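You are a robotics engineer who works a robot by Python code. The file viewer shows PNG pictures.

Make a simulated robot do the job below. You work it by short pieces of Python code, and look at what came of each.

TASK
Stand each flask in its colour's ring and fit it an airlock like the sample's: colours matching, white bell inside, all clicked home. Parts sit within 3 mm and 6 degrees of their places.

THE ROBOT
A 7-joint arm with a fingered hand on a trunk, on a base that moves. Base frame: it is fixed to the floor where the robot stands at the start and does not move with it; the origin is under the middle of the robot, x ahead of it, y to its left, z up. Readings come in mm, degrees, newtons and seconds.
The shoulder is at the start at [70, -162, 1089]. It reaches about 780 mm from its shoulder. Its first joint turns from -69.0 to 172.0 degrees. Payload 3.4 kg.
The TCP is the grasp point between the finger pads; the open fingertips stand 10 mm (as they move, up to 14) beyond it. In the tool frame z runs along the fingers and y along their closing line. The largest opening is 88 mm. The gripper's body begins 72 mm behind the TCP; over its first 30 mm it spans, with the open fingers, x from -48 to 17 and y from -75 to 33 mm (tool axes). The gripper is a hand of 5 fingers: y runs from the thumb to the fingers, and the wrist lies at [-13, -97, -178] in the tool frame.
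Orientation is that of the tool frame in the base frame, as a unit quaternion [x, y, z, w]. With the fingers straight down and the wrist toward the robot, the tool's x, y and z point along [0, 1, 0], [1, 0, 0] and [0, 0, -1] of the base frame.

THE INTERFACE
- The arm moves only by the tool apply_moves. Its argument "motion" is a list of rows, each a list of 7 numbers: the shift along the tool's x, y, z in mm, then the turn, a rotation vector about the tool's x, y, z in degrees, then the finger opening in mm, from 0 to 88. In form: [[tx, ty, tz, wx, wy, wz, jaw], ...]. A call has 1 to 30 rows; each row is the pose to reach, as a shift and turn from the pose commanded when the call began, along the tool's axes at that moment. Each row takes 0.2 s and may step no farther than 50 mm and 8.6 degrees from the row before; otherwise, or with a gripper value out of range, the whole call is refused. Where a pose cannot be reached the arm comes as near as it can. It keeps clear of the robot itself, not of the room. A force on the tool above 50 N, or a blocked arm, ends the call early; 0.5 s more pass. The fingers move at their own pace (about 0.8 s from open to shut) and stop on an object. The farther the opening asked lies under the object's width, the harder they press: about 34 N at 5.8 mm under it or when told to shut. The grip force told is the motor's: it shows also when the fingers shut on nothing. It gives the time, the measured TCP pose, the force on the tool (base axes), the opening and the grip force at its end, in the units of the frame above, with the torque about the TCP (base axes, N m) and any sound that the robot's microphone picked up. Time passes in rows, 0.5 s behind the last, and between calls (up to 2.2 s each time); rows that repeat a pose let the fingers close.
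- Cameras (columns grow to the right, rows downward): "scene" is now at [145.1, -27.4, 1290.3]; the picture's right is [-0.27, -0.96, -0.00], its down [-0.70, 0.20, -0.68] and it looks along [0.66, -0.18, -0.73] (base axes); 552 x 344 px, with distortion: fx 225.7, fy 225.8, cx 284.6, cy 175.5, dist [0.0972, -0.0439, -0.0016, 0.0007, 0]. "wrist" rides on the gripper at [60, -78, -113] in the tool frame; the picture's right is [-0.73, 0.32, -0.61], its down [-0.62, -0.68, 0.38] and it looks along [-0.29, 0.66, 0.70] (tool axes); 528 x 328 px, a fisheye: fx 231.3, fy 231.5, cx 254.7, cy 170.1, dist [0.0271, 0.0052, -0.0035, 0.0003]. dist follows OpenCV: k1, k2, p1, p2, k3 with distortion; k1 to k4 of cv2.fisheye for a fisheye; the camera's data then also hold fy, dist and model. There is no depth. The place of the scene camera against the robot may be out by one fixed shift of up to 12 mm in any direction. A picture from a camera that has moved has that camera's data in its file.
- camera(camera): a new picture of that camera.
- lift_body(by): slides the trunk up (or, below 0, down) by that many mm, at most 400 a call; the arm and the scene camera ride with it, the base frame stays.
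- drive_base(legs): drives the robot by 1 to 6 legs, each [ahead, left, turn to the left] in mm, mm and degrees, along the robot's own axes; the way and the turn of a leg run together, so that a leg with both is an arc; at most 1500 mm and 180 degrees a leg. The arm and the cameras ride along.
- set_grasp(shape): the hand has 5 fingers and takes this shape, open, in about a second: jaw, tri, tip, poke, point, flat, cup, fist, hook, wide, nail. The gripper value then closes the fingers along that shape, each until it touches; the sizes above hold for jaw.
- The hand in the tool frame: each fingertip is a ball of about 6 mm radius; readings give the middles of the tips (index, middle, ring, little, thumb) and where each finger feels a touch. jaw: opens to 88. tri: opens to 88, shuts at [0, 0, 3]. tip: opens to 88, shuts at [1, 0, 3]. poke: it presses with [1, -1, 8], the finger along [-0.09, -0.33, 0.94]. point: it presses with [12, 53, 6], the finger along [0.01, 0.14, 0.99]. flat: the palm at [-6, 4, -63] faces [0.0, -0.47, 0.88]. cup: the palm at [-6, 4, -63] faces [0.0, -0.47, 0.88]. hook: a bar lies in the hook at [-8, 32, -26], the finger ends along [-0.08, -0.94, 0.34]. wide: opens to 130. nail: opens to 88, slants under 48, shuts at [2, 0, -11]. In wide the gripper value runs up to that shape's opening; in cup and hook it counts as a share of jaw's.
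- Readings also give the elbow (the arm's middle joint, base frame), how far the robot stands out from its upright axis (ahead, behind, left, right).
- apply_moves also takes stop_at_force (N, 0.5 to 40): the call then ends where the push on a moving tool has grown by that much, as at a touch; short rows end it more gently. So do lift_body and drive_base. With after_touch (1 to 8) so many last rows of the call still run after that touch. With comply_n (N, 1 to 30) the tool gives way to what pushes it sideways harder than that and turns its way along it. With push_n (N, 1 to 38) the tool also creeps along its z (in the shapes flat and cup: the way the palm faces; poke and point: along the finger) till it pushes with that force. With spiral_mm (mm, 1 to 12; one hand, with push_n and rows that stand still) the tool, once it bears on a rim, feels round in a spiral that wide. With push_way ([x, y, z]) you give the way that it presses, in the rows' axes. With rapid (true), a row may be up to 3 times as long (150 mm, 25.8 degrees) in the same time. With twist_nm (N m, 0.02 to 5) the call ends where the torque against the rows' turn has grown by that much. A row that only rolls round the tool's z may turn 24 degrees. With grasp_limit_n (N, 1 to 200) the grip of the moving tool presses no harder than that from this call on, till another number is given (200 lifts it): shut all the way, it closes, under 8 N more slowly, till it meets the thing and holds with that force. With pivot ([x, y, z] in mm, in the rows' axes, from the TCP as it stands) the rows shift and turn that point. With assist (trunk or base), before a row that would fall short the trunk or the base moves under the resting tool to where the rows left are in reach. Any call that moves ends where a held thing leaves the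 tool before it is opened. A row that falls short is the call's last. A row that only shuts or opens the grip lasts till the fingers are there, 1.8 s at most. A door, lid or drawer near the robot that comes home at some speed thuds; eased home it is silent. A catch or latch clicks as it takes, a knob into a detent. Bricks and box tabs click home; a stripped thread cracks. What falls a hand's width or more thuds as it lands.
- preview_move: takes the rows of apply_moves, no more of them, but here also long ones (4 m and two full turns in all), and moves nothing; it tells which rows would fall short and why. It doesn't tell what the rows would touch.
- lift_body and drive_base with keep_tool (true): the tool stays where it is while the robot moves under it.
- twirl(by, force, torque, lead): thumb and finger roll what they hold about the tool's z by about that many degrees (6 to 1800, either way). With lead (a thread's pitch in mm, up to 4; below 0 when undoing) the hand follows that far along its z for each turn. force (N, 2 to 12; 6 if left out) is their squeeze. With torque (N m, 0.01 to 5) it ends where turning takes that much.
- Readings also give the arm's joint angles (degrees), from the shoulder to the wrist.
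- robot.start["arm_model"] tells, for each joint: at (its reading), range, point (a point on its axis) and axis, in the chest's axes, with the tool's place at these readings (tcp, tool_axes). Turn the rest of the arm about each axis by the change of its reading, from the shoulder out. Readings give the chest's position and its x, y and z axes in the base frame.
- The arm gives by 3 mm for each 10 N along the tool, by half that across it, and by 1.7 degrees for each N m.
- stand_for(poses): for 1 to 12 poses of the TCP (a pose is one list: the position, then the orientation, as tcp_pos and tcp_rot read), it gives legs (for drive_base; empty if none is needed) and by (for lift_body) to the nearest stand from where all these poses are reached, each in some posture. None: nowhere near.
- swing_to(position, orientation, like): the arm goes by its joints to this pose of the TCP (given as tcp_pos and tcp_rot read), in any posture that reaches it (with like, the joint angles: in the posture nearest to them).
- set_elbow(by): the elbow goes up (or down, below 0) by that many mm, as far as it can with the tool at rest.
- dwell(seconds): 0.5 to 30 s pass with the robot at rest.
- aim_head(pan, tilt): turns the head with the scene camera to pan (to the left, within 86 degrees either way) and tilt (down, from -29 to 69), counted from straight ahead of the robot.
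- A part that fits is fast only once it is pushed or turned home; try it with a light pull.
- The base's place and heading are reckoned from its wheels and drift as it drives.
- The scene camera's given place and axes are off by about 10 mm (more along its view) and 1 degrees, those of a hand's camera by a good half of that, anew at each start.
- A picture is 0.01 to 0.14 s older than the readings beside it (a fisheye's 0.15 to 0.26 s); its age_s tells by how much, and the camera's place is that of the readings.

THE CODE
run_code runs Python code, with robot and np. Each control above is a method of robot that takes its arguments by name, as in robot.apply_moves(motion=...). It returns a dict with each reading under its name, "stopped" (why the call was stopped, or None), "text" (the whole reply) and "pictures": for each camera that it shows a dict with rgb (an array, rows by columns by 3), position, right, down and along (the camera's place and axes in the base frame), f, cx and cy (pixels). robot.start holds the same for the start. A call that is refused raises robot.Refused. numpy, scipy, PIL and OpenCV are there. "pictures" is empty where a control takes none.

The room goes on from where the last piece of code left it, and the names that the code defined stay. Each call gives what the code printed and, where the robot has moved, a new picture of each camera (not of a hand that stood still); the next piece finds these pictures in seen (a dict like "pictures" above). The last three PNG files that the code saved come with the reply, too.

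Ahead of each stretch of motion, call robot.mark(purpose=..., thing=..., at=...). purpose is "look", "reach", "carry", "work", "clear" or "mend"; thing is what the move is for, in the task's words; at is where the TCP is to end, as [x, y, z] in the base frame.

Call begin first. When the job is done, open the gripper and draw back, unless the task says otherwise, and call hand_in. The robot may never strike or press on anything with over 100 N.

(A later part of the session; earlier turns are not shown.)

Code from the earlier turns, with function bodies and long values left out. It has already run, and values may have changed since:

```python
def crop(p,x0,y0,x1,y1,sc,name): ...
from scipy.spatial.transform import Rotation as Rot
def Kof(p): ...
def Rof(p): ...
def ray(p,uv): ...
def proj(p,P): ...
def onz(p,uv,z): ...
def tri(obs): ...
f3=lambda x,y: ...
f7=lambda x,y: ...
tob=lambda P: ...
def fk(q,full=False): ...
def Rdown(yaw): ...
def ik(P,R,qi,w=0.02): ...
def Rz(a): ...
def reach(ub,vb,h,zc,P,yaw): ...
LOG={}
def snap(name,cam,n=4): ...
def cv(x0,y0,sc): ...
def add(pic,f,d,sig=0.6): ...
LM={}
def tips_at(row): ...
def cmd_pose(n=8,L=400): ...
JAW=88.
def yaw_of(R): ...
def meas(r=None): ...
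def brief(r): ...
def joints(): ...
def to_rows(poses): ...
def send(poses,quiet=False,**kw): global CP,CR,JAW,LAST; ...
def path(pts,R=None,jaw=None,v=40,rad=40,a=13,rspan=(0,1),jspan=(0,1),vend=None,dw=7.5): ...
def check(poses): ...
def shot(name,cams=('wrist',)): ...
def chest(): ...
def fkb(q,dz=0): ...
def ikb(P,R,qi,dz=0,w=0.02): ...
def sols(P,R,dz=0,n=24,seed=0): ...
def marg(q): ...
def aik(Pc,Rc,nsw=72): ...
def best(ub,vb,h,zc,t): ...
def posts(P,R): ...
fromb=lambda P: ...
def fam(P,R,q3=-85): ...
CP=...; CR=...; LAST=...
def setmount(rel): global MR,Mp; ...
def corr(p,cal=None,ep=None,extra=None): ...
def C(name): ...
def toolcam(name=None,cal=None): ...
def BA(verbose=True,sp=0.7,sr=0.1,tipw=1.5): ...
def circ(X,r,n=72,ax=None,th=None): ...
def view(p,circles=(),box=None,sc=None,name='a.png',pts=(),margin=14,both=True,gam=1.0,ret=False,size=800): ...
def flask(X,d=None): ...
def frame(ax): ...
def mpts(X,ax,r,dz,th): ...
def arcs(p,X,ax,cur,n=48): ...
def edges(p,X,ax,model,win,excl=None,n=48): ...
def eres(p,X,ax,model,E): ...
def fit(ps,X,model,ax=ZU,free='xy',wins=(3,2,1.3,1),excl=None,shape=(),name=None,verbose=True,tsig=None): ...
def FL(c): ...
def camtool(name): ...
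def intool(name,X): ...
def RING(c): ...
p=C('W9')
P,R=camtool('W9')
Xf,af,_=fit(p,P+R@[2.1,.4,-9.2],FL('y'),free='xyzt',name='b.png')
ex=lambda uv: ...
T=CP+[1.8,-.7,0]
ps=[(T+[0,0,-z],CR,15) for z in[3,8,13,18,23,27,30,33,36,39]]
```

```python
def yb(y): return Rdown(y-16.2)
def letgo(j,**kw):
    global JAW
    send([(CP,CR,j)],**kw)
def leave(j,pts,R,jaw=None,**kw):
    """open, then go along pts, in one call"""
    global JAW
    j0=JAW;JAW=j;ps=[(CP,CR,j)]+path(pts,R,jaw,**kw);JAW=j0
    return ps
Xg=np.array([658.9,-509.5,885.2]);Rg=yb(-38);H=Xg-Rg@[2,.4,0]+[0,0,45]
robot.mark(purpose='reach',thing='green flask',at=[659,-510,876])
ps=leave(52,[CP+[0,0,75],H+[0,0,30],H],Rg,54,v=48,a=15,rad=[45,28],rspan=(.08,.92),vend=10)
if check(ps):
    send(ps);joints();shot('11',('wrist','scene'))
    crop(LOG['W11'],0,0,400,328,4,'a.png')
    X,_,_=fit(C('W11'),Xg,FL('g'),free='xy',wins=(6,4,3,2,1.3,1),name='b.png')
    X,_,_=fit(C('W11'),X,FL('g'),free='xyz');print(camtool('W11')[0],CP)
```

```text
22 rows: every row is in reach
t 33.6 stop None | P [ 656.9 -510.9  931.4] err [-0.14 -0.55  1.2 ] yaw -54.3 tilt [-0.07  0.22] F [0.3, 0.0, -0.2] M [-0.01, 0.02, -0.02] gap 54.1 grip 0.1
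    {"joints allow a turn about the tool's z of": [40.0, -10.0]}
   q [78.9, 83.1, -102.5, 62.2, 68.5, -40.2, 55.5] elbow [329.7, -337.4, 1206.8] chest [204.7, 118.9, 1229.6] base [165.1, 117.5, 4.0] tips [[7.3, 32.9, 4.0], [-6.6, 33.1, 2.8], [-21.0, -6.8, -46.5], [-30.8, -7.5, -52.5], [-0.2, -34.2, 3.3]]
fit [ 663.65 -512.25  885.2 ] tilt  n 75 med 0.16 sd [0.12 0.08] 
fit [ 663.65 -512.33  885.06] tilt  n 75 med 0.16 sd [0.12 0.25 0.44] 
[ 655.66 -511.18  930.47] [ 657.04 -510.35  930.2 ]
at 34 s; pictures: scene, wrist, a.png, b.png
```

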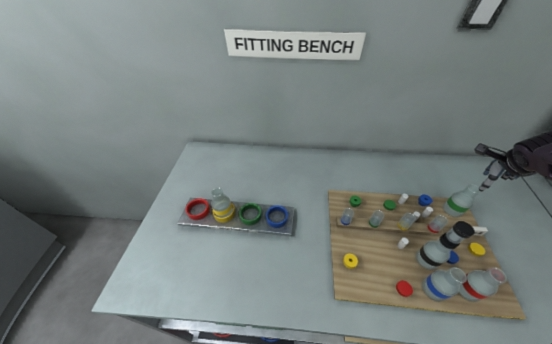

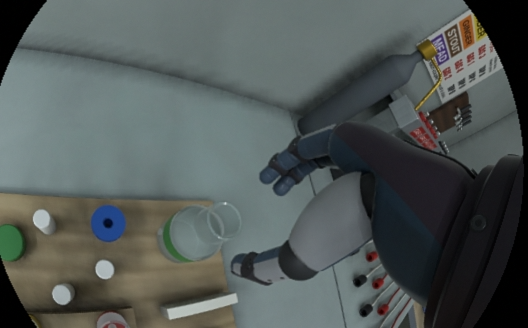

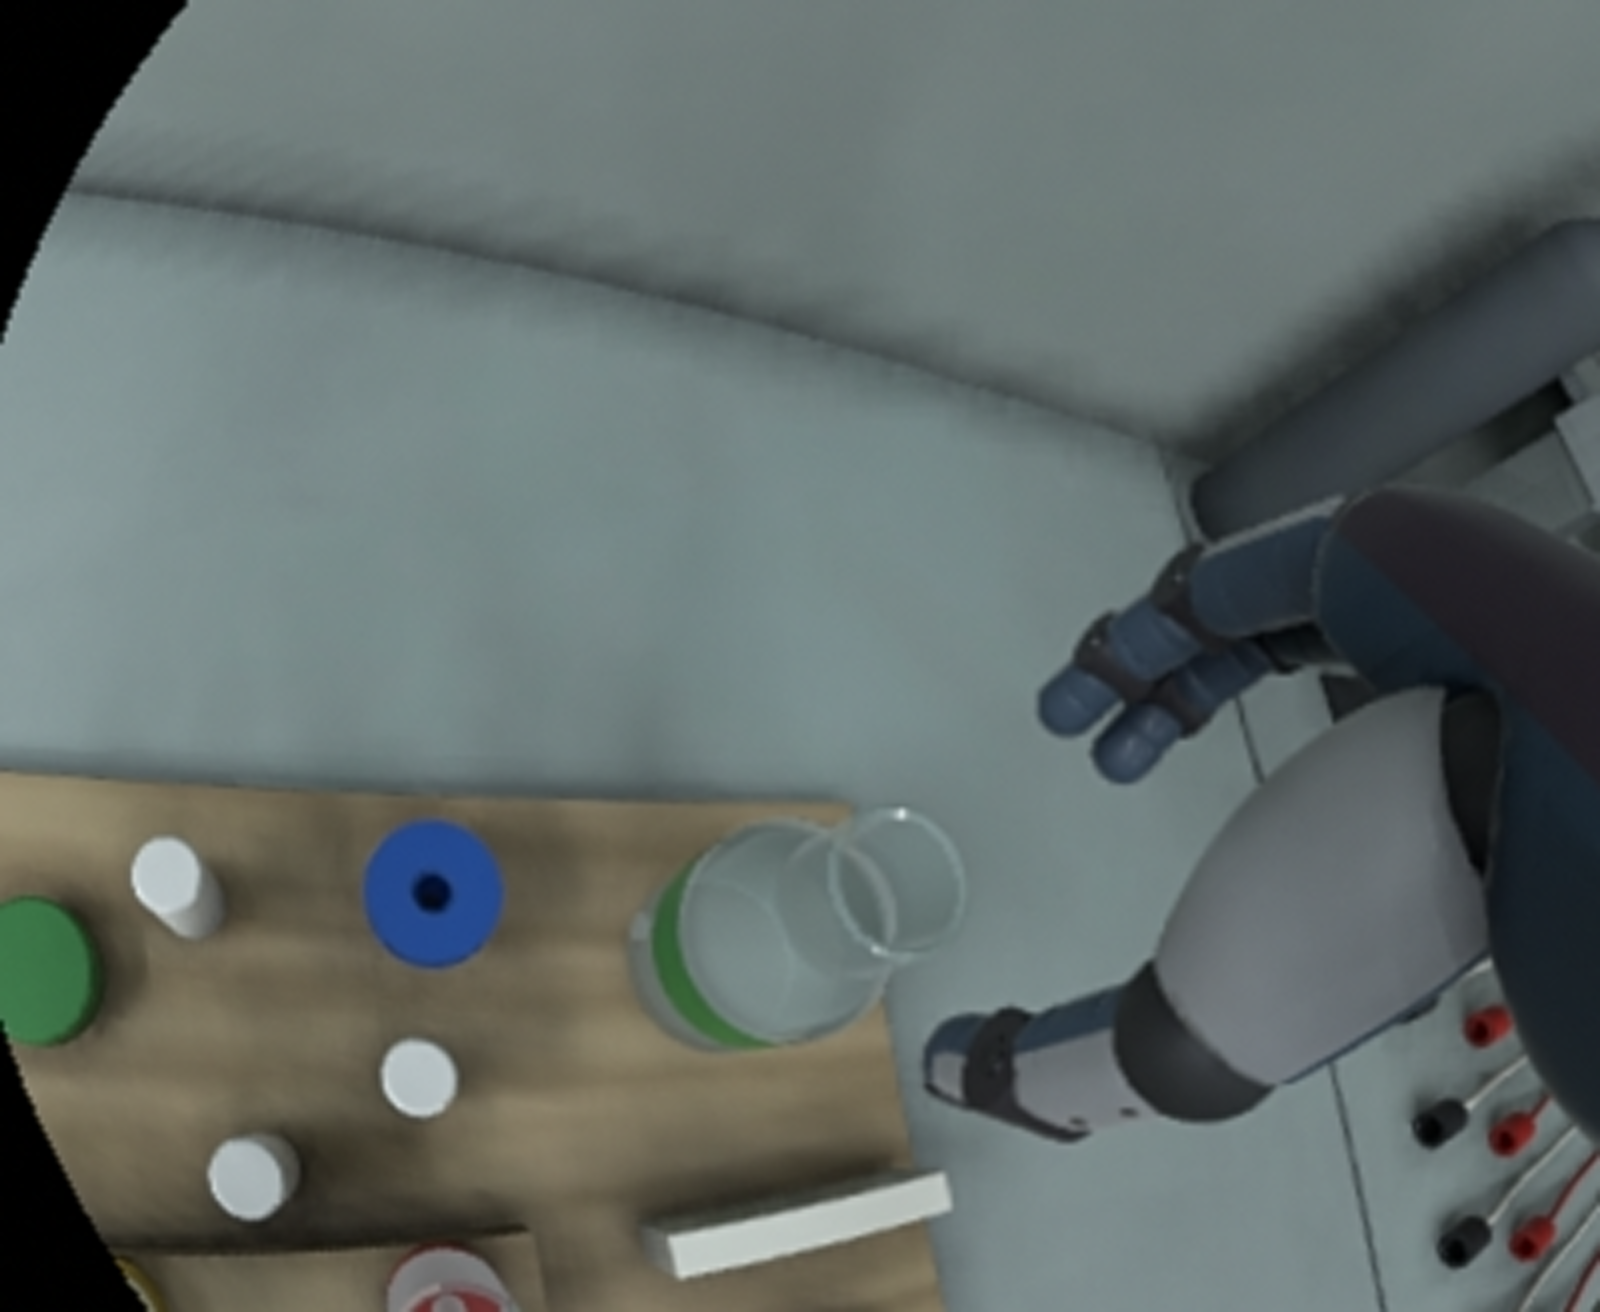

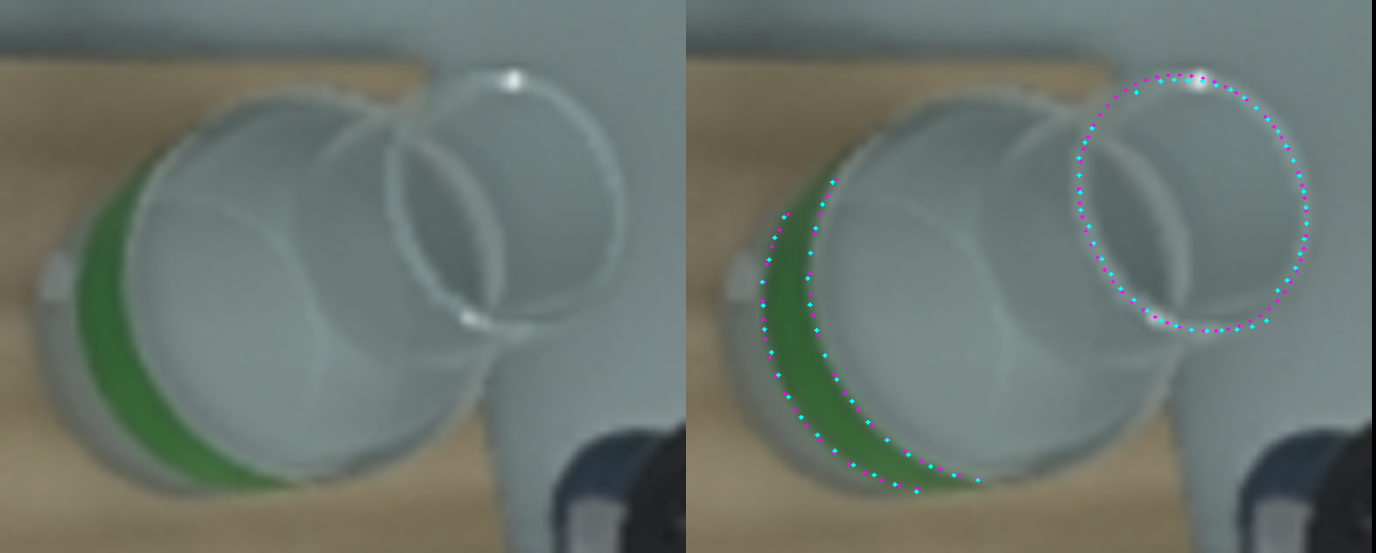

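```python
def shot(name,cams=('wrist',)):
    for c in cams:
        p,_=snap(c[0].upper()+name,c,3);p['tcp']=meas();p['tips']=np.array(LAST['fingertips']);p['gap']=LAST['finger_gap'];p['cmd']=(CP.copy(),CR.copy())
LOG['W11']['cmd']=(CP.copy(),CR.copy())
def bestpose(name,wc=0.2):
    P1,R1=camtool(name);P2,R2=LOG[name]['tcp'];P3,R3=LOG[name].get('cmd',(P2,R2))
    return (P1+P2)/2*(1-wc)+wc*P3,Rot.from_matrix([R1,R2]).mean().as_matrix()
def B(name,wc=0.2):
    P,R=bestpose(name,wc);p=dict(LOG[name]);Rc=MR@R.T;p.update(position=P+R@Mp,right=Rc[0],down=Rc[1],along=Rc[2]);return corr(p)
def inB(name,X,wc=0.2):
    P,R=bestpose(name,wc);return R.T@(np.array(X)-P)
def grasp(G,close,lim,jaw=None,up=18,R=None,v=22):
    ps=path([G+[0,0,up],G],R,jaw,v=v,a=10,rad=12,vend=6,rspan=(0,.6),jspan=(0,.7))
    ps+=[(G,ps[-1][1],close)]
    if check(ps): return send(ps,grasp_limit_n=lim)
X,_,_=fit(B('W11'),[663.6,-512.3,885.2],FL('g'),free='xy');LM['fl_g']=X
G=X-CR@[2,.4,0];G[2]=876
grasp(G,15,20,jaw=48,up=24);shot('12')
P,R=bestpose('W12');Xf,af,_=fit(B('W12'),P+R@[2.1,.4,-9.2],FL('g'),free='xyzt',name='b.png');print('in tool',inB('W12',Xf))
```

```text
fit [ 664.48 -512.15  885.2 ] tilt  n 74 med 0.16 sd [0.12 0.09] 
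7 rows: every row is in reach
t 37.2 stop None | P [ 662.1 -514.1  876.1] err [-0.52 -1.1   0.1 ] yaw -54.3 tilt [-0.21  0.29] F [-0.4, -0.4, 0.3] M [-0.05, -0.02, -0.04] gap 22.0 grip 20.5
    {'touch': [[7.0, 16.3, 2.7], [-4.3, 15.2, 4.3], None, None, [0.5, -15.1, 2.7]], "joints allow a turn about the tool's z of": [30.0, -10.0]}
fit [ 665.29 -509.67  886.93] tilt [1.56 0.74] n 76 med 0.25 sd [0.15 0.42 0.48 0.18 0.23] 
in tool [  4.87  -1.52 -10.92]
at 37 s; pictures: scene, wrist, b.png
```

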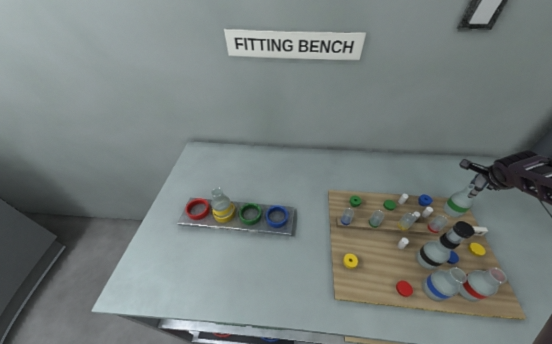

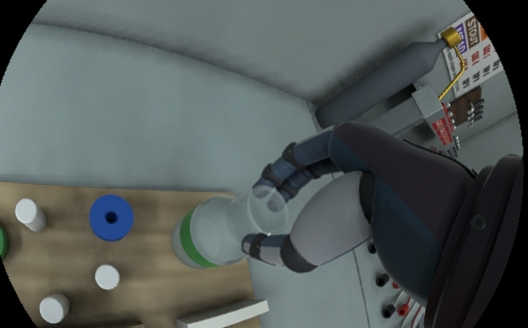

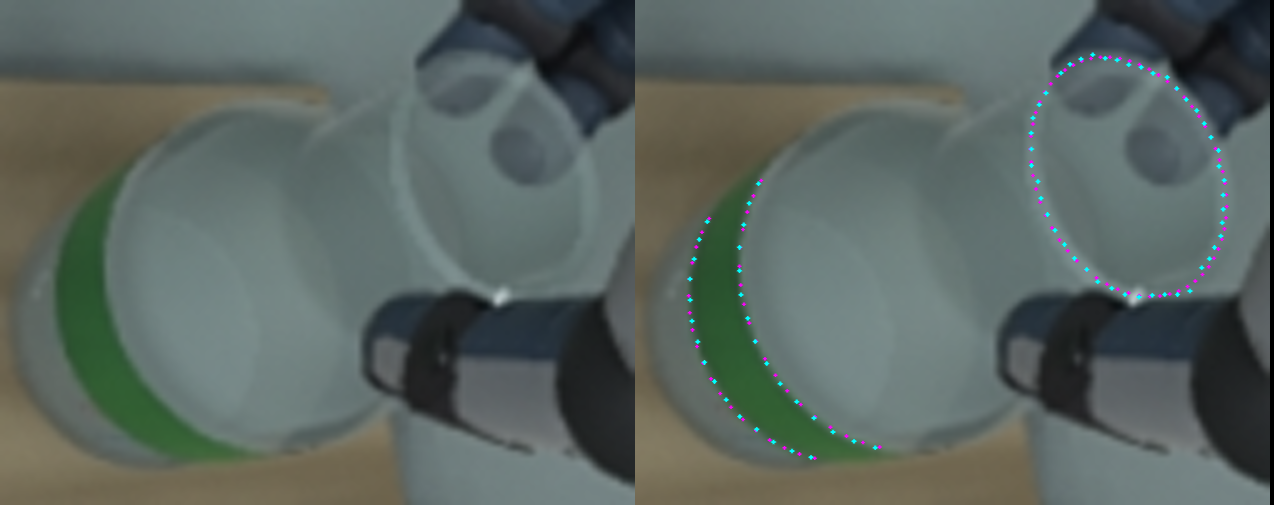

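```python
RG={'b':np.array([733.8,49.8,800]),'g':np.array([759.6,132,800]),'y':np.array([785.5,214.3,800]),'r':np.array([811.8,296.6,800])}
def held_flask(n,c,name=None):
    P,R=bestpose(n);Xf,af,_=fit(B(n),P+R@[2.5,0,-9.2],FL(c),free='xyt',name=name)
    ft=inB(n,Xf-af*118);print('top in tool',inB(n,Xf),'foot in tool',ft);return ft
ft=held_flask('W12','g')
Rr=yb(32);T=RG['g']+[0,0,10]-Rr@ft;print(T)
robot.mark(purpose='carry',thing='green flask',at=[float(T[0]),float(T[1]),885])
ps=path([CP+[0,0,98],T+[0,0,45],T],Rr,15,v=45,a=14,rad=[55,40],rspan=(.1,.9),vend=6)
def ringfit(n,c,name='c.png'):
    p=B(n);ex=lambda uv:uv[0]>187 and uv[1]<268 or uv[0]>200
    return fit(p,RG[c],RING(c)[:3],free='xy',excl=ex,wins=(4,3,2,1.3,1),name=name)[0]
if check(ps):
    send(ps);joints();shot('13',('wrist','scene'))
    ft=held_flask('W13','g','b.png');X=ringfit('W13','g');P,R=bestpose('W13');print('pose',P,'cmd',CP,'foot',P+R@ft,'ring',X)
```

```text
fit [ 665.3  -511.07  885.2 ] tilt [1.52 0.15] n 76 med 0.28 sd [0.15 0.12 0.18 0.16] 
top in tool [ 4.06 -0.38 -9.2 ] foot in tool [  1.32  -1.2  108.77]
[761.12 131.06 918.77]
23 rows: every row is in reach
t 42.4 stop None | P [761.7 130.8 919.6] err [ 0.58 -0.26  0.83] yaw 15.6 tilt [-0.3 -0.2] F [-1.1, -0.3, -1.4] M [0.01, -0.01, 0.01] gap 21.7 grip 20.1
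    {'touch': [[6.4, 15.5, 2.6], [-5.5, 14.1, 5.0], None, None, [0.5, -14.8, 1.4]], "joints allow a turn about the tool's z of": [90.0, -30.0]}
   q [79.7, 28.7, -98.9, 95.3, 42.2, -60.0, 70.9] elbow [531.7, -142.0, 1175.2] chest [206.7, 120.8, 1231.1] base [165.1, 117.5, 4.0] tips [[6.6, 19.1, 2.9], [-6.7, 17.0, 2.4], [-20.7, -4.0, -55.0], [-30.9, -4.3, -59.9], [-0.6, -18.7, 1.9]]
fit [760.63 135.81 928.8 ] tilt [-0.17  1.89] n 80 med 0.31 sd [0.14 0.11 0.15 0.22] 
top in tool [ 5.08 -0.6  -9.2 ] foot in tool [  1.33  -0.65 108.74]
fit [758.22 131.79 800.  ] tilt  n 39 med 0.34 sd [0.17 0.27] 
pose [762.53 131.06 919.6 ] cmd [761.12 131.06 918.77] foot [760.99 131.91 810.87] ring [758.22 131.79 800.  ]
at 42 s; pictures: scene, wrist, b.png, c.png
```

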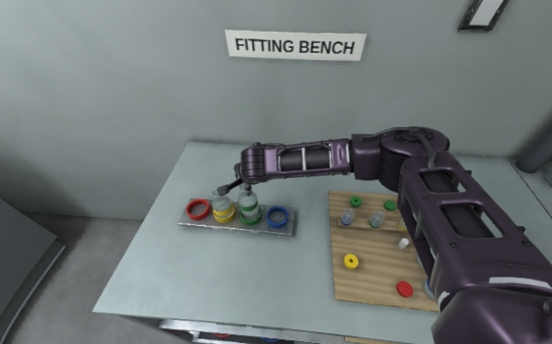

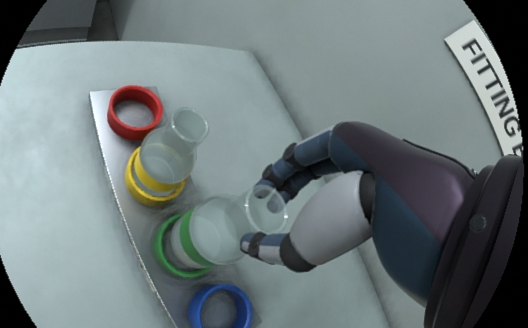

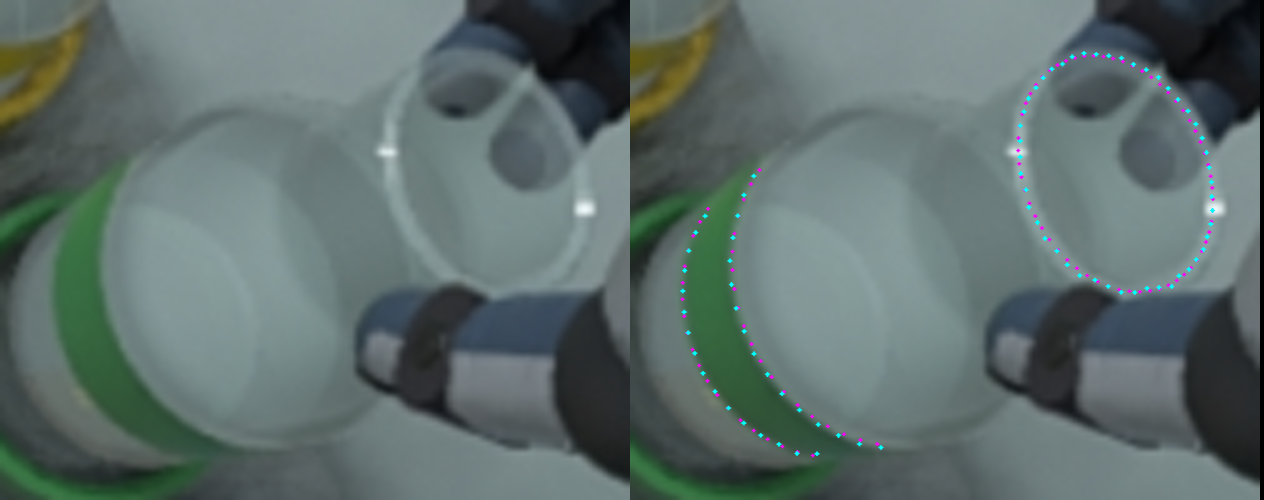

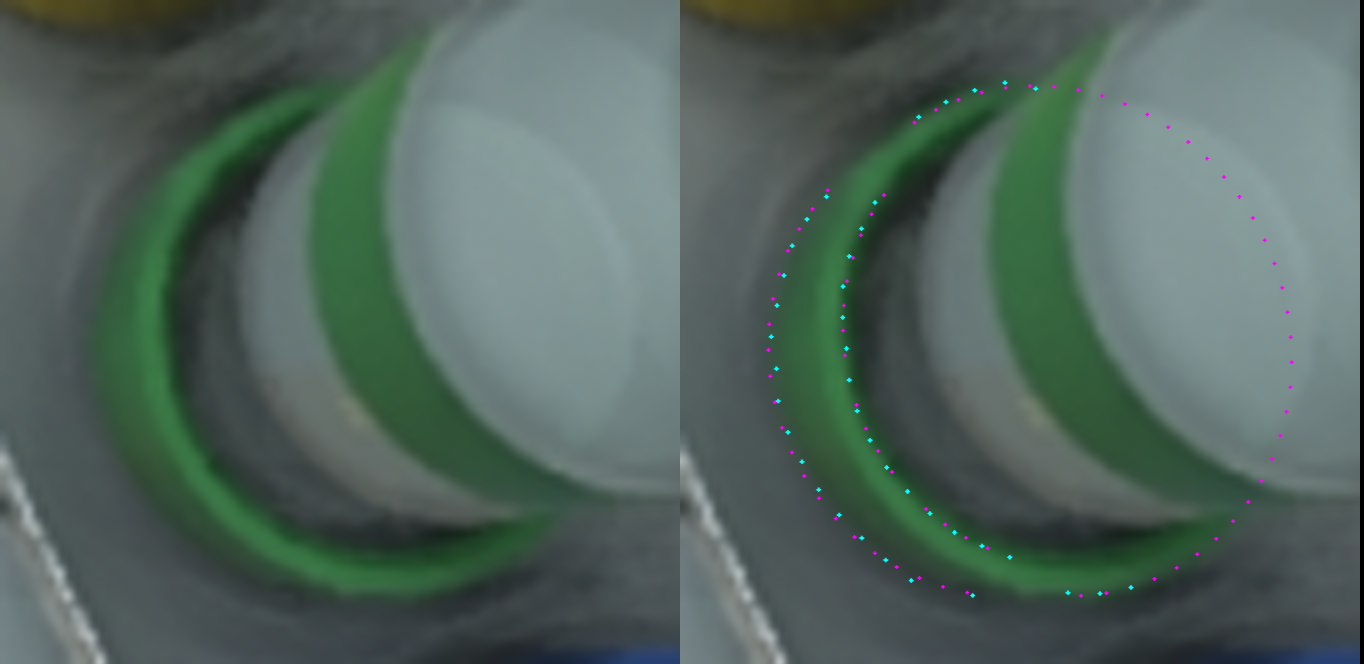

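```python
def lower(dxy,zend,f=4,steps=None,**kw):
    T=CP+[dxy[0],dxy[1],0];D=CP[2]-zend;zs=steps or list(np.linspace(0,D,int(np.ceil(D/5))+1)[1:])
    return send([(T+[0,0,-z],CR,JAW) for z in zs],stop_at_force=f,**kw)
lower([-1.6,0],880);print(CP);shot('14')
```

```text
t 44.8 stop stopped in row 8: the force on the tool changed by as much as was asked; the commanded pose now lies on the row's line, as far along as the tool got | P [759.8 132.  884.2] err [0.83 0.94 1.96] yaw 15.8 tilt [-0.21 -0.27] F [-0.1, -1.7, -1.0] M [-0.03, 0.0, 0.02] gap 21.7 grip 20.1
    {'touch': [[7.6, 16.2, 3.5], [-4.7, 14.0, 4.5], None, None, [1.1, -15.4, 1.8]], "joints allow a turn about the tool's z of": [90.0, -30.0], 'stopped in row 8': "the force on the tool changed by as much as was asked; the commanded pose now lies on the row's line, as far along as the tool got"}
[758.97 131.06 882.24]
at 45 s; pictures: scene, wrist
```

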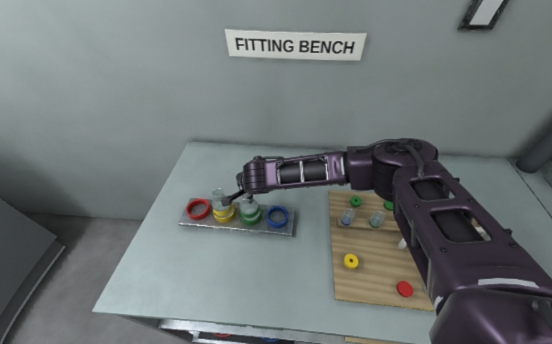

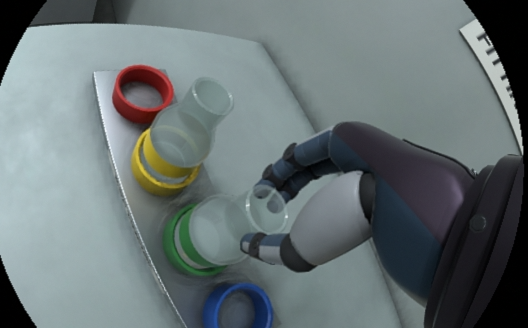

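```python
def handpts(jaw,shape='tri'):
    t=jaw/2+6;L=[]
    def seg(a,b,r0,r1,n=5):
        for u in np.linspace(0,1,n): L.append([*(np.array(a)*(1-u)+np.array(b)*u),r0*(1-u)+r1*u])
    pip=27+27*jaw/88+1
    for x in ((7,-7) if shape=='tri' else (4,)):
        seg([x,t,3],[x*1.3,(t+pip)/2+3,-14],6.5,8);seg([x*1.3,(t+pip)/2+3,-14],[x*1.5,pip,-36],8,9);seg([x*1.5,pip,-36],[x*1.6,22,-75],9,10)
    for x in ((-24,-37) if shape=='tri' else (-9,-24,-37)):
        seg([x,-6,-47],[x,12,-32],6.5,8);seg([x,12,-32],[x,26,-45],8,9);seg([x,26,-45],[x,20,-78],9,10)
    seg([0,-t,2],[2,-t/2-22,-30],7,10);seg([2,-t/2-22,-30],[0,-40,-85],10,17)
    for x in(-33,-15,2): seg([x,18,-87],[x,-50,-125],15,22,6)
    seg([-13,-55,-125],[-13,-97,-178],36,42);seg([-5,-60,-135],[60,-80,-116],10,10,6);L.append([62,-82,-118,22])
    return np.array(L)
def cyl(X,r,z0,z1): return (np.array(X[:2],float),r,z0,z1)
def flask_obs(X,top): return [cyl(X,27.5,top-118,top-40),cyl(X,22,top-40,top-30),cyl(X,16.5,top-30,top)]
OB={'sample':flask_obs(LM['sample'],885)+[cyl(LM['sample'],17.5,885,957)],'fl_b':flask_obs(LM['fl_b'],885),'fl_r':flask_obs(LM['fl_r'],885),'fl_y':flask_obs(RG['y'],894),'fl_g':flask_obs(RG['g'],894)}
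for k in['be1','be2','be3','be4']: OB[k]=[cyl(LM[k],8,767,808)]
for k in['bu_y','bu_g','bu_b','bu_r']: OB[k]=[cyl(LM[k],17.5,767,799)]
for k in['cap_y','cap_g','cap_b','cap_r']: OB[k]=[cyl(LM[k],17.5,767,784)]
LM['tu_y']=fromb([696,-134.5,837]);LM['tu_r']=fromb([696,-220,837])
for k in['tu_y','tu_g','tu_b','tu_r']: OB[k]=[cyl(LM[k],14.5,767,839)]
OB['sign']=[cyl(fromb([705,v,0]),9,767,802) for v in range(-360,-280,10)]
def clear(poses,skip=(),held=None,shape='tri',show=3):
    out={};prev=(CP,CR,JAW)
    for i,(P,R,j) in enumerate(poses):
        for u in(.33,.66,1):
            Pp=prev[0]*(1-u)+P*u;Rr=R if u>.5 else prev[1];Hh=handpts(max(j,20 if held is not None else 0),shape)
            if held is not None: Hh=np.vstack([Hh,held])
            W=Hh[:,:3]@Rr.T+Pp
            for k,cs in OB.items():
                if k in skip: continue
                for c,r,z0,z1 in cs:
                    dh=np.maximum(np.linalg.norm(W[:,:2]-c,axis=1)-r,0);dz=np.maximum(np.maximum(W[:,2]-z1,z0-W[:,2]),0)
                    d=np.hypot(dh,dz)-Hh[:,3];a=d.argmin()
                    if k not in out or d[a]<out[k][0]: out[k]=(d[a],i,Hh[a,:3].round().tolist())
        prev=(P,R,j)
    o=sorted(out.items(),key=lambda x:x[1][0])[:show];print('clearance',[(k,round(float(v[0]),1),v[1],v[2]) for k,v in o]);return o[0][1][0]
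Xb=np.array([456.4,-305.6,885.2])
for y in[25,15,0,-20]:
    Rg=yb(y);H=Xb-Rg@[1.5,.4,0]+[0,0,42]
    ps=leave(50,[CP+[0,0,60],fromb([535,-40,945]),H],Rg,46,v=45,a=15,rad=[40,90],rspan=(.55,1),vend=8)
    print(y);check(ps);clear(ps+[(H-[0,0,51],Rg,46)],skip=('fl_b','fl_g'))
```

```text
25
19 rows: every row is in reach
clearance [('sample', 12.1, 19, [-10.0, 42.0, -36.0]), ('fl_r', 38.6, 19, [-37.0, 8.0, -36.0]), ('fl_y', 39.7, 0, [9.0, 41.0, -20.0])]
15
19 rows: every row is in reach
clearance [('sample', 9.4, 19, [-10.0, 42.0, -36.0]), ('fl_r', 34.0, 19, [-37.0, 12.0, -32.0]), ('fl_y', 39.7, 0, [9.0, 41.0, -20.0])]
0
19 rows: every row is in reach
clearance [('sample', 10.7, 19, [-10.0, 42.0, -36.0]), ('fl_r', 29.3, 19, [-37.0, 12.0, -32.0]), ('fl_y', 39.7, 0, [9.0, 41.0, -20.0])]
-20
21 rows: every row is in reach
clearance [('sample', 9.9, 21, [10.0, 42.0, -36.0]), ('fl_r', 28.9, 21, [-37.0, 12.0, -32.0]), ('fl_y', 39.7, 0, [9.0, 41.0, -20.0])]
at 45 s; pictures: scene, wrist
```

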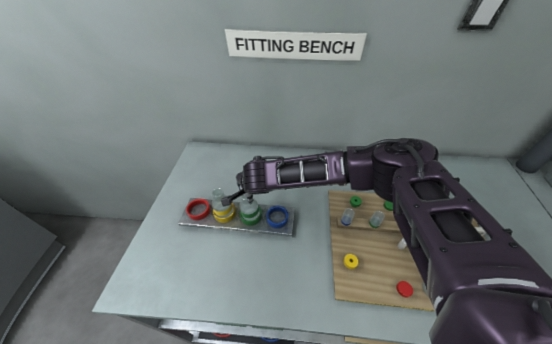

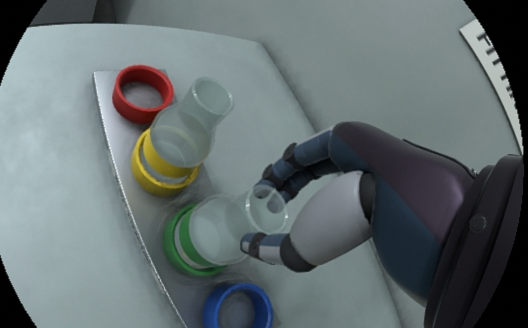

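```python
Rg=yb(27);H=Xb-Rg@[1.5,.4,0]+[-6,2,42]
ps=leave(50,[CP+[0,0,60],fromb([530,-40,945]),H],Rg,46,v=45,a=15,rad=[40,90],rspan=(.55,1),vend=8)
robot.mark(purpose='reach',thing='blue flask',at=[456,-306,876])
if check(ps) and clear(ps,skip=('fl_g',))>8:
    send(ps);joints();shot('15',('wrist','scene'))
    crop(LOG['W15'],0,0,528,328,3,'a.png')
    X,_,_=fit(B('W15'),Xb,FL('b'),free='xy',wins=(6,4,3,2,1.3,1),name='b.png');print(bestpose('W15')[0],CP)
```

```text
19 rows: every row is in reach
clearance [('sample', 19.6, 18, [-10.0, 42.0, -36.0]), ('fl_b', 33.4, 18, [-7.0, 29.0, 3.0]), ('fl_y', 39.7, 0, [9.0, 41.0, -20.0])]
t 50.1 stop None | P [ 452.8 -302.5  929.9] err [2.51 2.65 2.7 ] yaw 10.6 tilt [-0.03  0.32] F [0.0, 0.5, 0.3] M [-0.03, 0.01, 0.02] gap 47.2 grip 0.0
    {"joints allow a turn about the tool's z of": [0.0, 0.0]}
   q [32.8, 119.9, -94.1, 121.9, 76.4, 9.6, 5.9] elbow [191.8, -323.5, 1336.9] chest [205.2, 119.4, 1232.1] base [165.1, 117.5, 4.0] tips [[8.2, 28.5, 3.9], [-6.9, 30.1, 2.7], [-21.2, -5.9, -46.4], [-29.6, -6.8, -52.4], [-0.2, -29.9, 2.2]]
fit [ 457.23 -309.18  885.2 ] tilt  n 79 med 0.22 sd [0.14 0.14] 
[ 452.19 -303.17  929.14] [ 450.29 -305.15  927.2 ]
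at 50 s; pictures: scene, wrist, a.png, b.png
```

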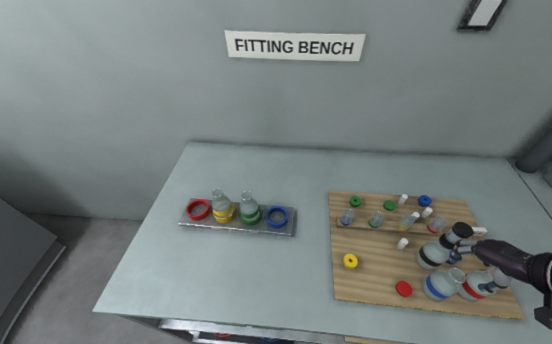

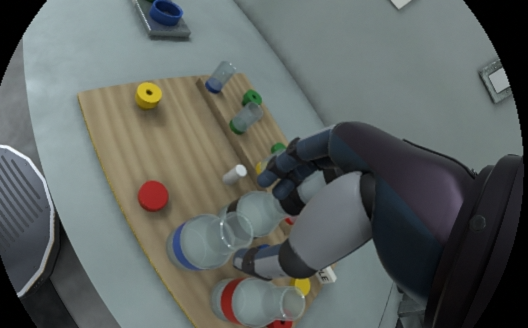

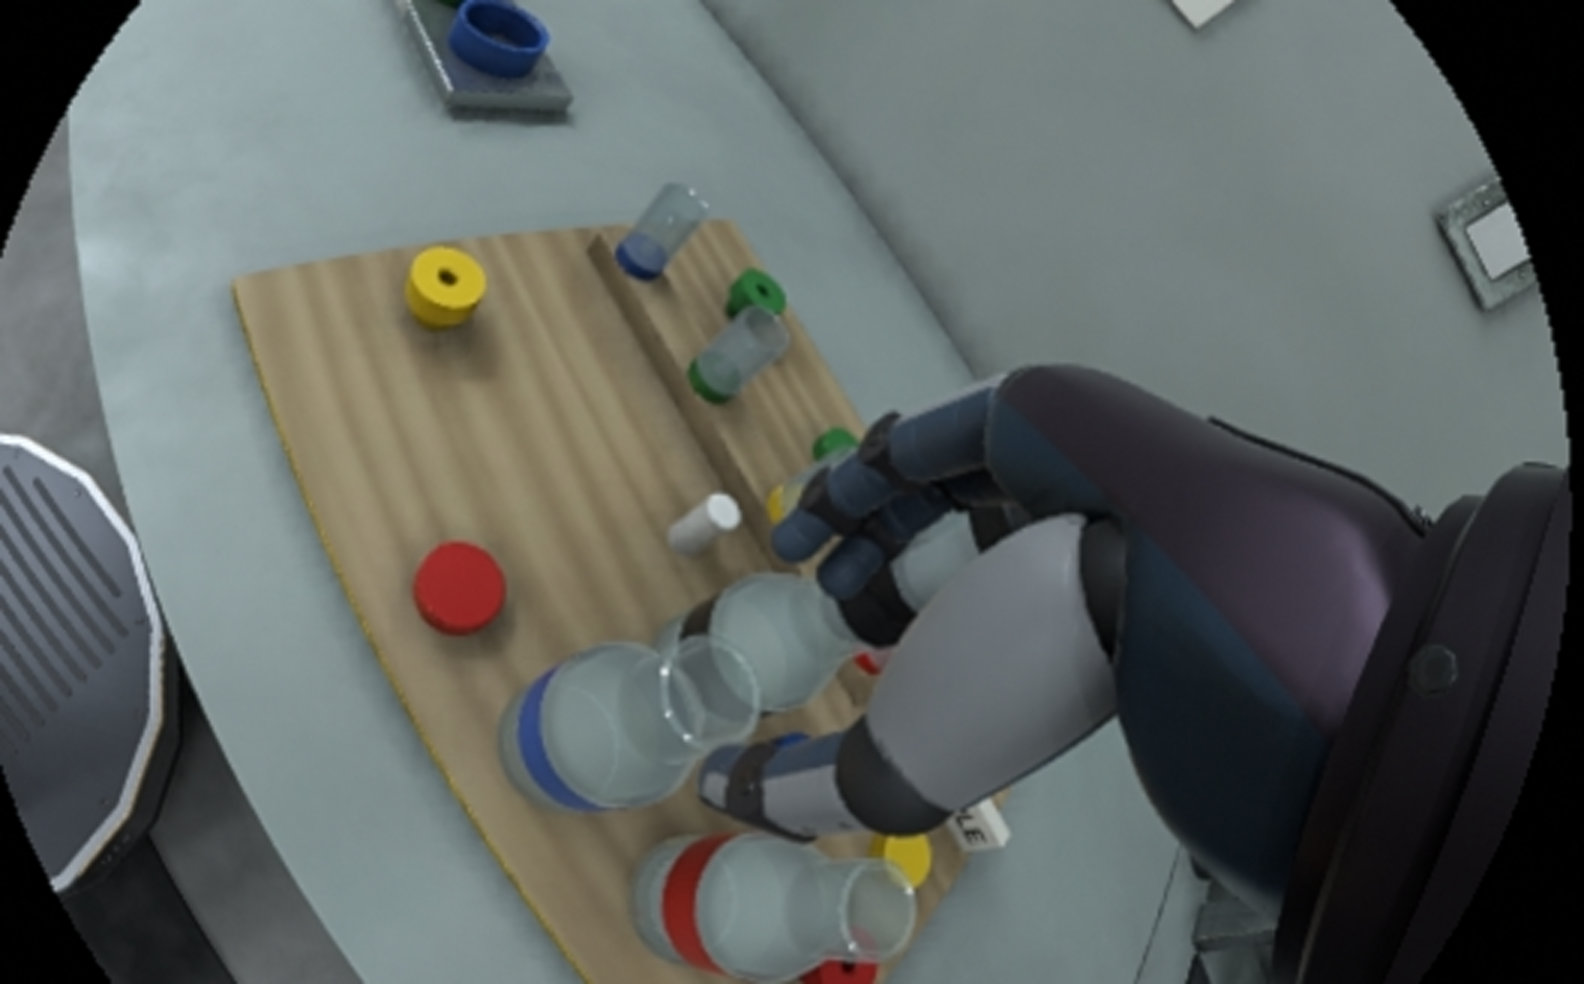

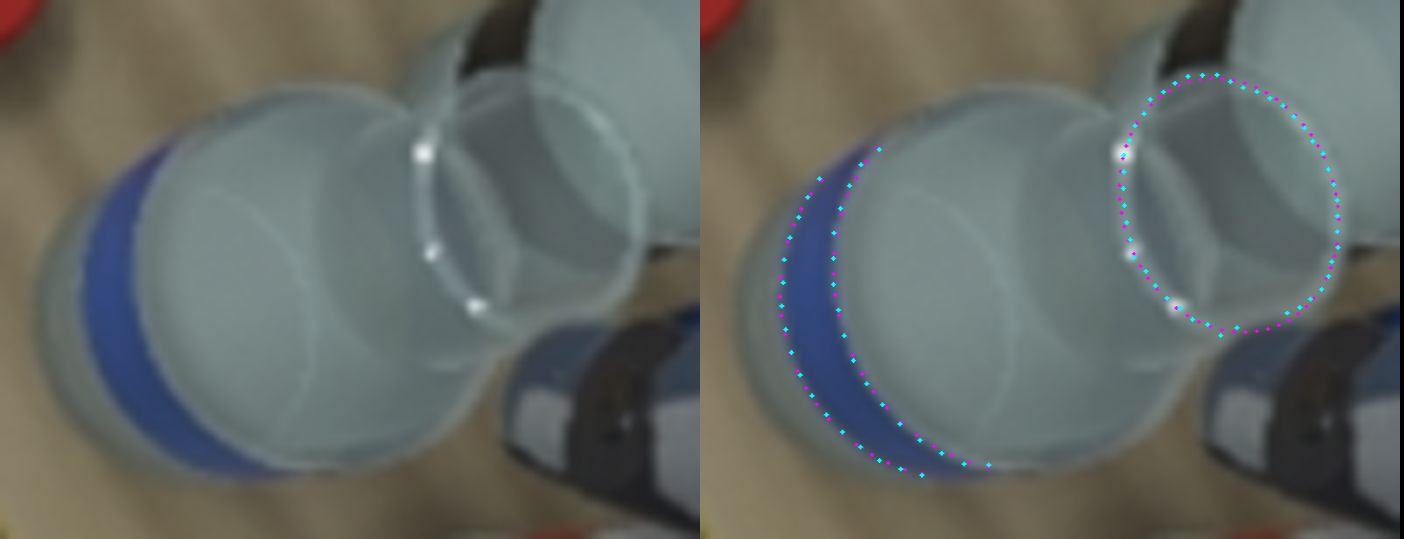

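```python
X,_,_=fit(B('W15',0),[457.2,-309,885.2],FL('b'),free='xy');LM['fl_b']=X
Xr,_,_=fit(B('W15',0),[441,-388.6,885.2],FL('r'),free='xy',wins=(6,4,3,2,1.3,1));LM['fl_r']=Xr
G=X-CR@[1.2,.3,0];G[2]=876
clear([(G+[0,0,24],CR,44),(G,CR,44)],skip=('fl_b',))
grasp(G,15,14,jaw=44,up=26,v=18);joints();shot('16')
ft=held_flask('W16','b','b.png')
```

```text
fit [ 457.92 -308.84  885.2 ] tilt  n 79 med 0.21 sd [0.13 0.13] 
fit [ 442.22 -392.74  885.2 ] tilt  n 80 med 0.25 sd [0.18 0.13] 
clearance [('sample', 10.3, 1, [-10.0, 42.0, -36.0]), ('fl_r', 38.1, 1, [-37.0, 8.0, -36.0]), ('cap_r', 94.1, 1, [7.0, 28.0, 3.0])]
7 rows: every row is in reach
t 53.8 stop None | P [ 459.6 -308.   877.3] err [1.75 2.08 1.3 ] yaw 10.7 tilt [0.16 0.02] F [0.3, 1.6, 4.3] M [0.01, 0.02, -0.02] gap 22.4 grip 13.6
    {'touch': [[6.3, 12.6, 2.9], [-7.0, 14.7, 3.5], None, None, [-0.9, -15.9, 2.4]], "joints allow a turn about the tool's z of": [0.0, 0.0]}
   q [54.8, 112.3, -112.0, 114.2, 72.7, 4.1, 3.5] elbow [184.3, -337.7, 1274.1] chest [204.0, 118.8, 1232.7] base [165.1, 117.6, 4.0] tips [[7.9, 15.8, 2.9], [-8.2, 18.8, 2.8], [-20.8, -5.1, -54.0], [-30.8, -5.7, -58.5], [0.7, -19.8, 2.2]]
fit [ 459.38 -307.63  886.86] tilt [1.72 1.97] n 43 med 0.24 sd [0.21 0.23 0.2  0.27] 
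top in tool [ 1.34  0.86 -9.2 ] foot in tool [ -1.96  -3.77 108.67]
at 54 s; pictures: scene, wrist, b.png
```

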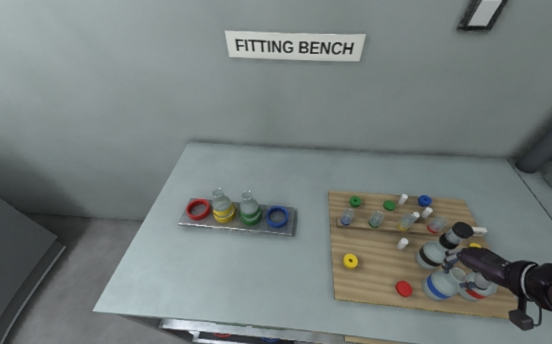

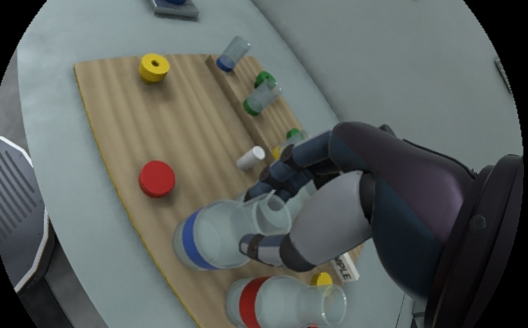

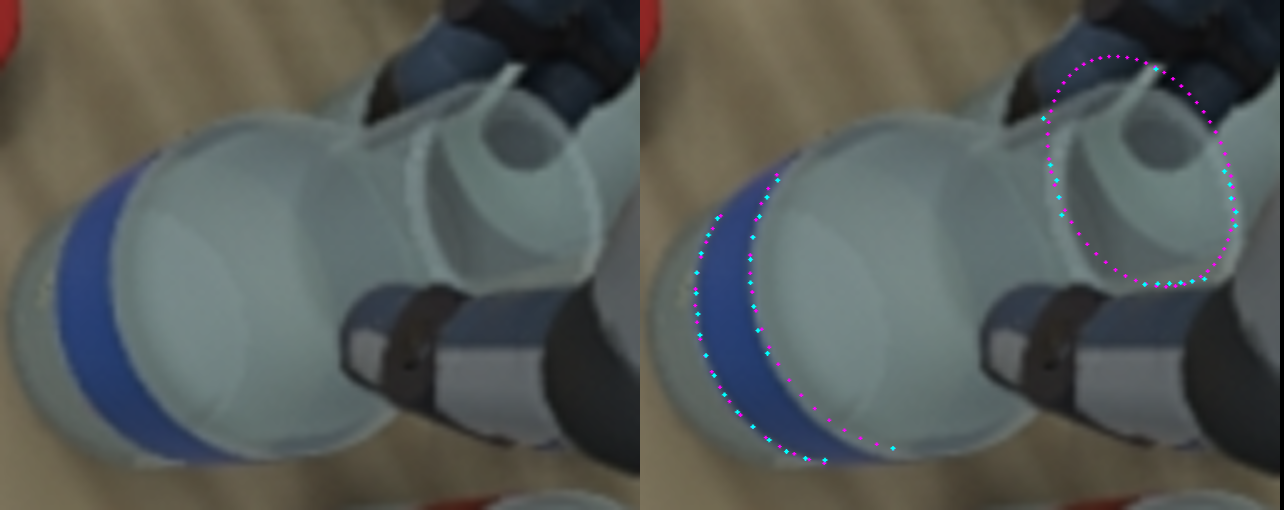

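```python
def held_flask(n,c,name=None,x0=(2,0)):
    P,R=bestpose(n);Xf,af,_=fit(B(n),P+R@[*x0,-9.2],FL(c),free='xyt',name=name,wins=(6,4,3,2,1.3,1),tsig=3)
    ft=inB(n,Xf-af*118);print('top in tool',inB(n,Xf),'foot in tool',ft);return ft
ft=held_flask('W16','b','b.png',(-1,-2))
HF=np.array([[0,0,z,27.5] for z in(40,60,82)]+[[0,0,0,16]])
Rr=yb(30);T=RG['b']+[0,0,10]-Rr@ft;print(T)
ps=path([CP+[0,0,52],fromb([535,-30,945]),T+[0,0,28],T],Rr,15,v=42,a=13,rad=[26,90,24],rspan=(.1,.9),vend=6)
check(ps);clear(ps,skip=('fl_b',),held=np.vstack([HF]+[[[24*np.cos(a),24*np.sin(a),105,4]] for a in np.arange(12)*np.pi/6]),show=5)
```

```text
fit [ 456.01 -310.57  886.85] tilt [-0.79 -0.32] n 66 med 0.22 sd [0.17 0.2  0.2  0.22] 
top in tool [-0.92 -3.   -9.2 ] foot in tool [ -0.53  -1.67 108.79]
[735.29  50.72 918.79]
18 rows: every row is in reach
clearance [('sample', 11.1, 2, [-37.0, 26.0, -45.0]), ('fl_r', 25.1, 0, [-21.0, -12.0, 105.0]), ('fl_g', 29.3, 17, [21.0, 12.0, 105.0]), ('cap_r', 31.5, 1, [21.0, 12.0, 105.0]), ('bu_y', 36.5, 7, [0.0, 0.0, 82.0])]
at 54 s; pictures: scene, wrist, b.png
```

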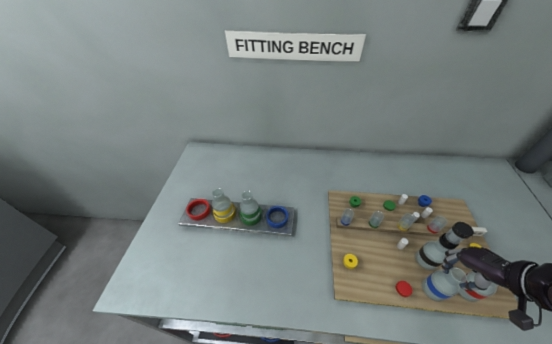

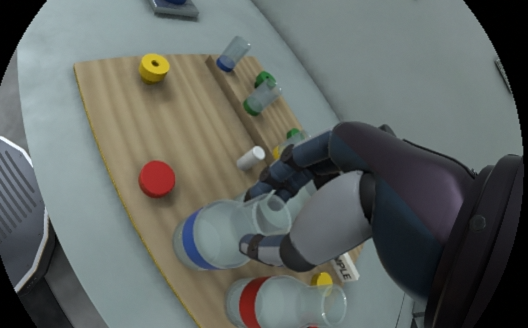

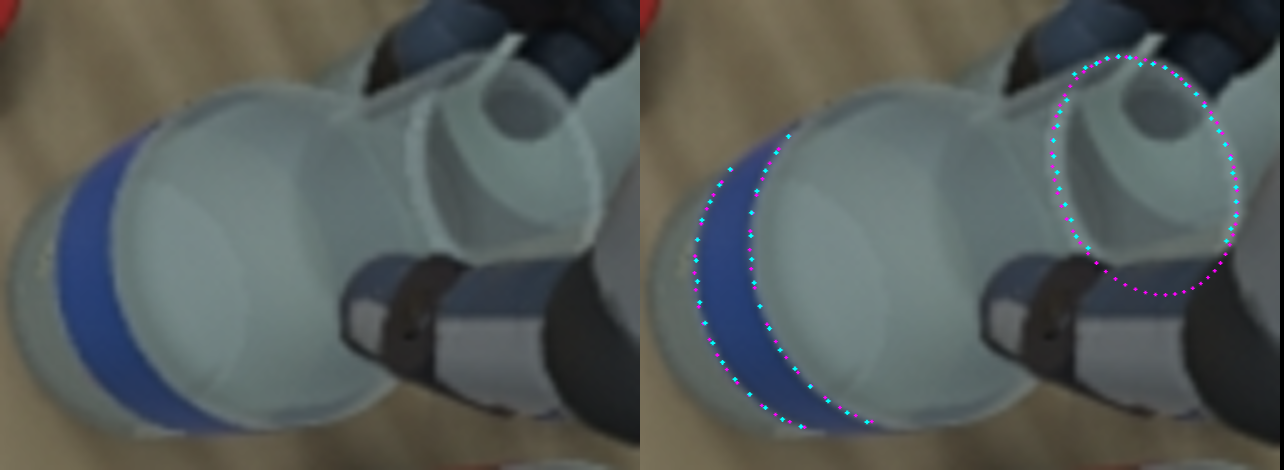

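```python
robot.mark(purpose='carry',thing='blue flask',at=[float(T[0]),float(T[1]),885])
ps=path([CP+[-6,3,54],fromb([528,-30,945]),T+[0,0,28],T],Rr,15,v=40,a=12,rad=[26,90,24],rspan=(.1,.9),vend=6)
if check(ps):
    send(ps);joints();shot('17',('wrist','scene'))
    ft=held_flask('W17','b','b.png',(-1,-2));X=ringfit('W17','b');P,R=bestpose('W17');print('pose',P,'cmd',CP,'foot',P+R@ft,'ring',X)
```

```text
19 rows: every row is in reach
t 59.0 stop None | P [734.7  49.9 919.1] err [-0.59 -0.82  0.31] yaw 13.6 tilt [0. 0.] F [0.5, -0.3, -1.8] M [0.0, 0.0, 0.01] gap 22.2 grip 14.3
    {'touch': [[5.3, 12.7, 2.5], [-6.6, 16.1, 2.4], None, None, [-0.6, -16.2, 1.8]], "joints allow a turn about the tool's z of": [100.0, -30.0]}
   q [81.7, 43.6, -103.0, 108.1, 39.2, -57.8, 73.8] elbow [497.8, -214.0, 1184.8] chest [206.0, 120.6, 1228.8] base [165.1, 117.5, 4.0] tips [[6.7, 16.2, 3.3], [-8.2, 18.8, 2.8], [-20.8, -4.3, -55.5], [-31.5, -5.1, -58.6], [0.0, -20.7, 2.2]]
fit [732.11  47.48 928.4 ] tilt [ 0.07 -1.23] n 60 med 0.20 sd [0.16 0.15 0.18 0.18] 
top in tool [-1.92 -3.45 -9.2 ] foot in tool [  0.45  -3.02 108.77]
fit [732.22  51.26 800.  ] tilt  n 37 med 0.23 sd [0.19 0.23] 
pose [735.01  50.16 919.2 ] cmd [735.29  50.72 918.79] foot [731.96  50.02 810.43] ring [732.22  51.26 800.  ]
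at 59 s; pictures: scene, wrist, b.png, c.png
```

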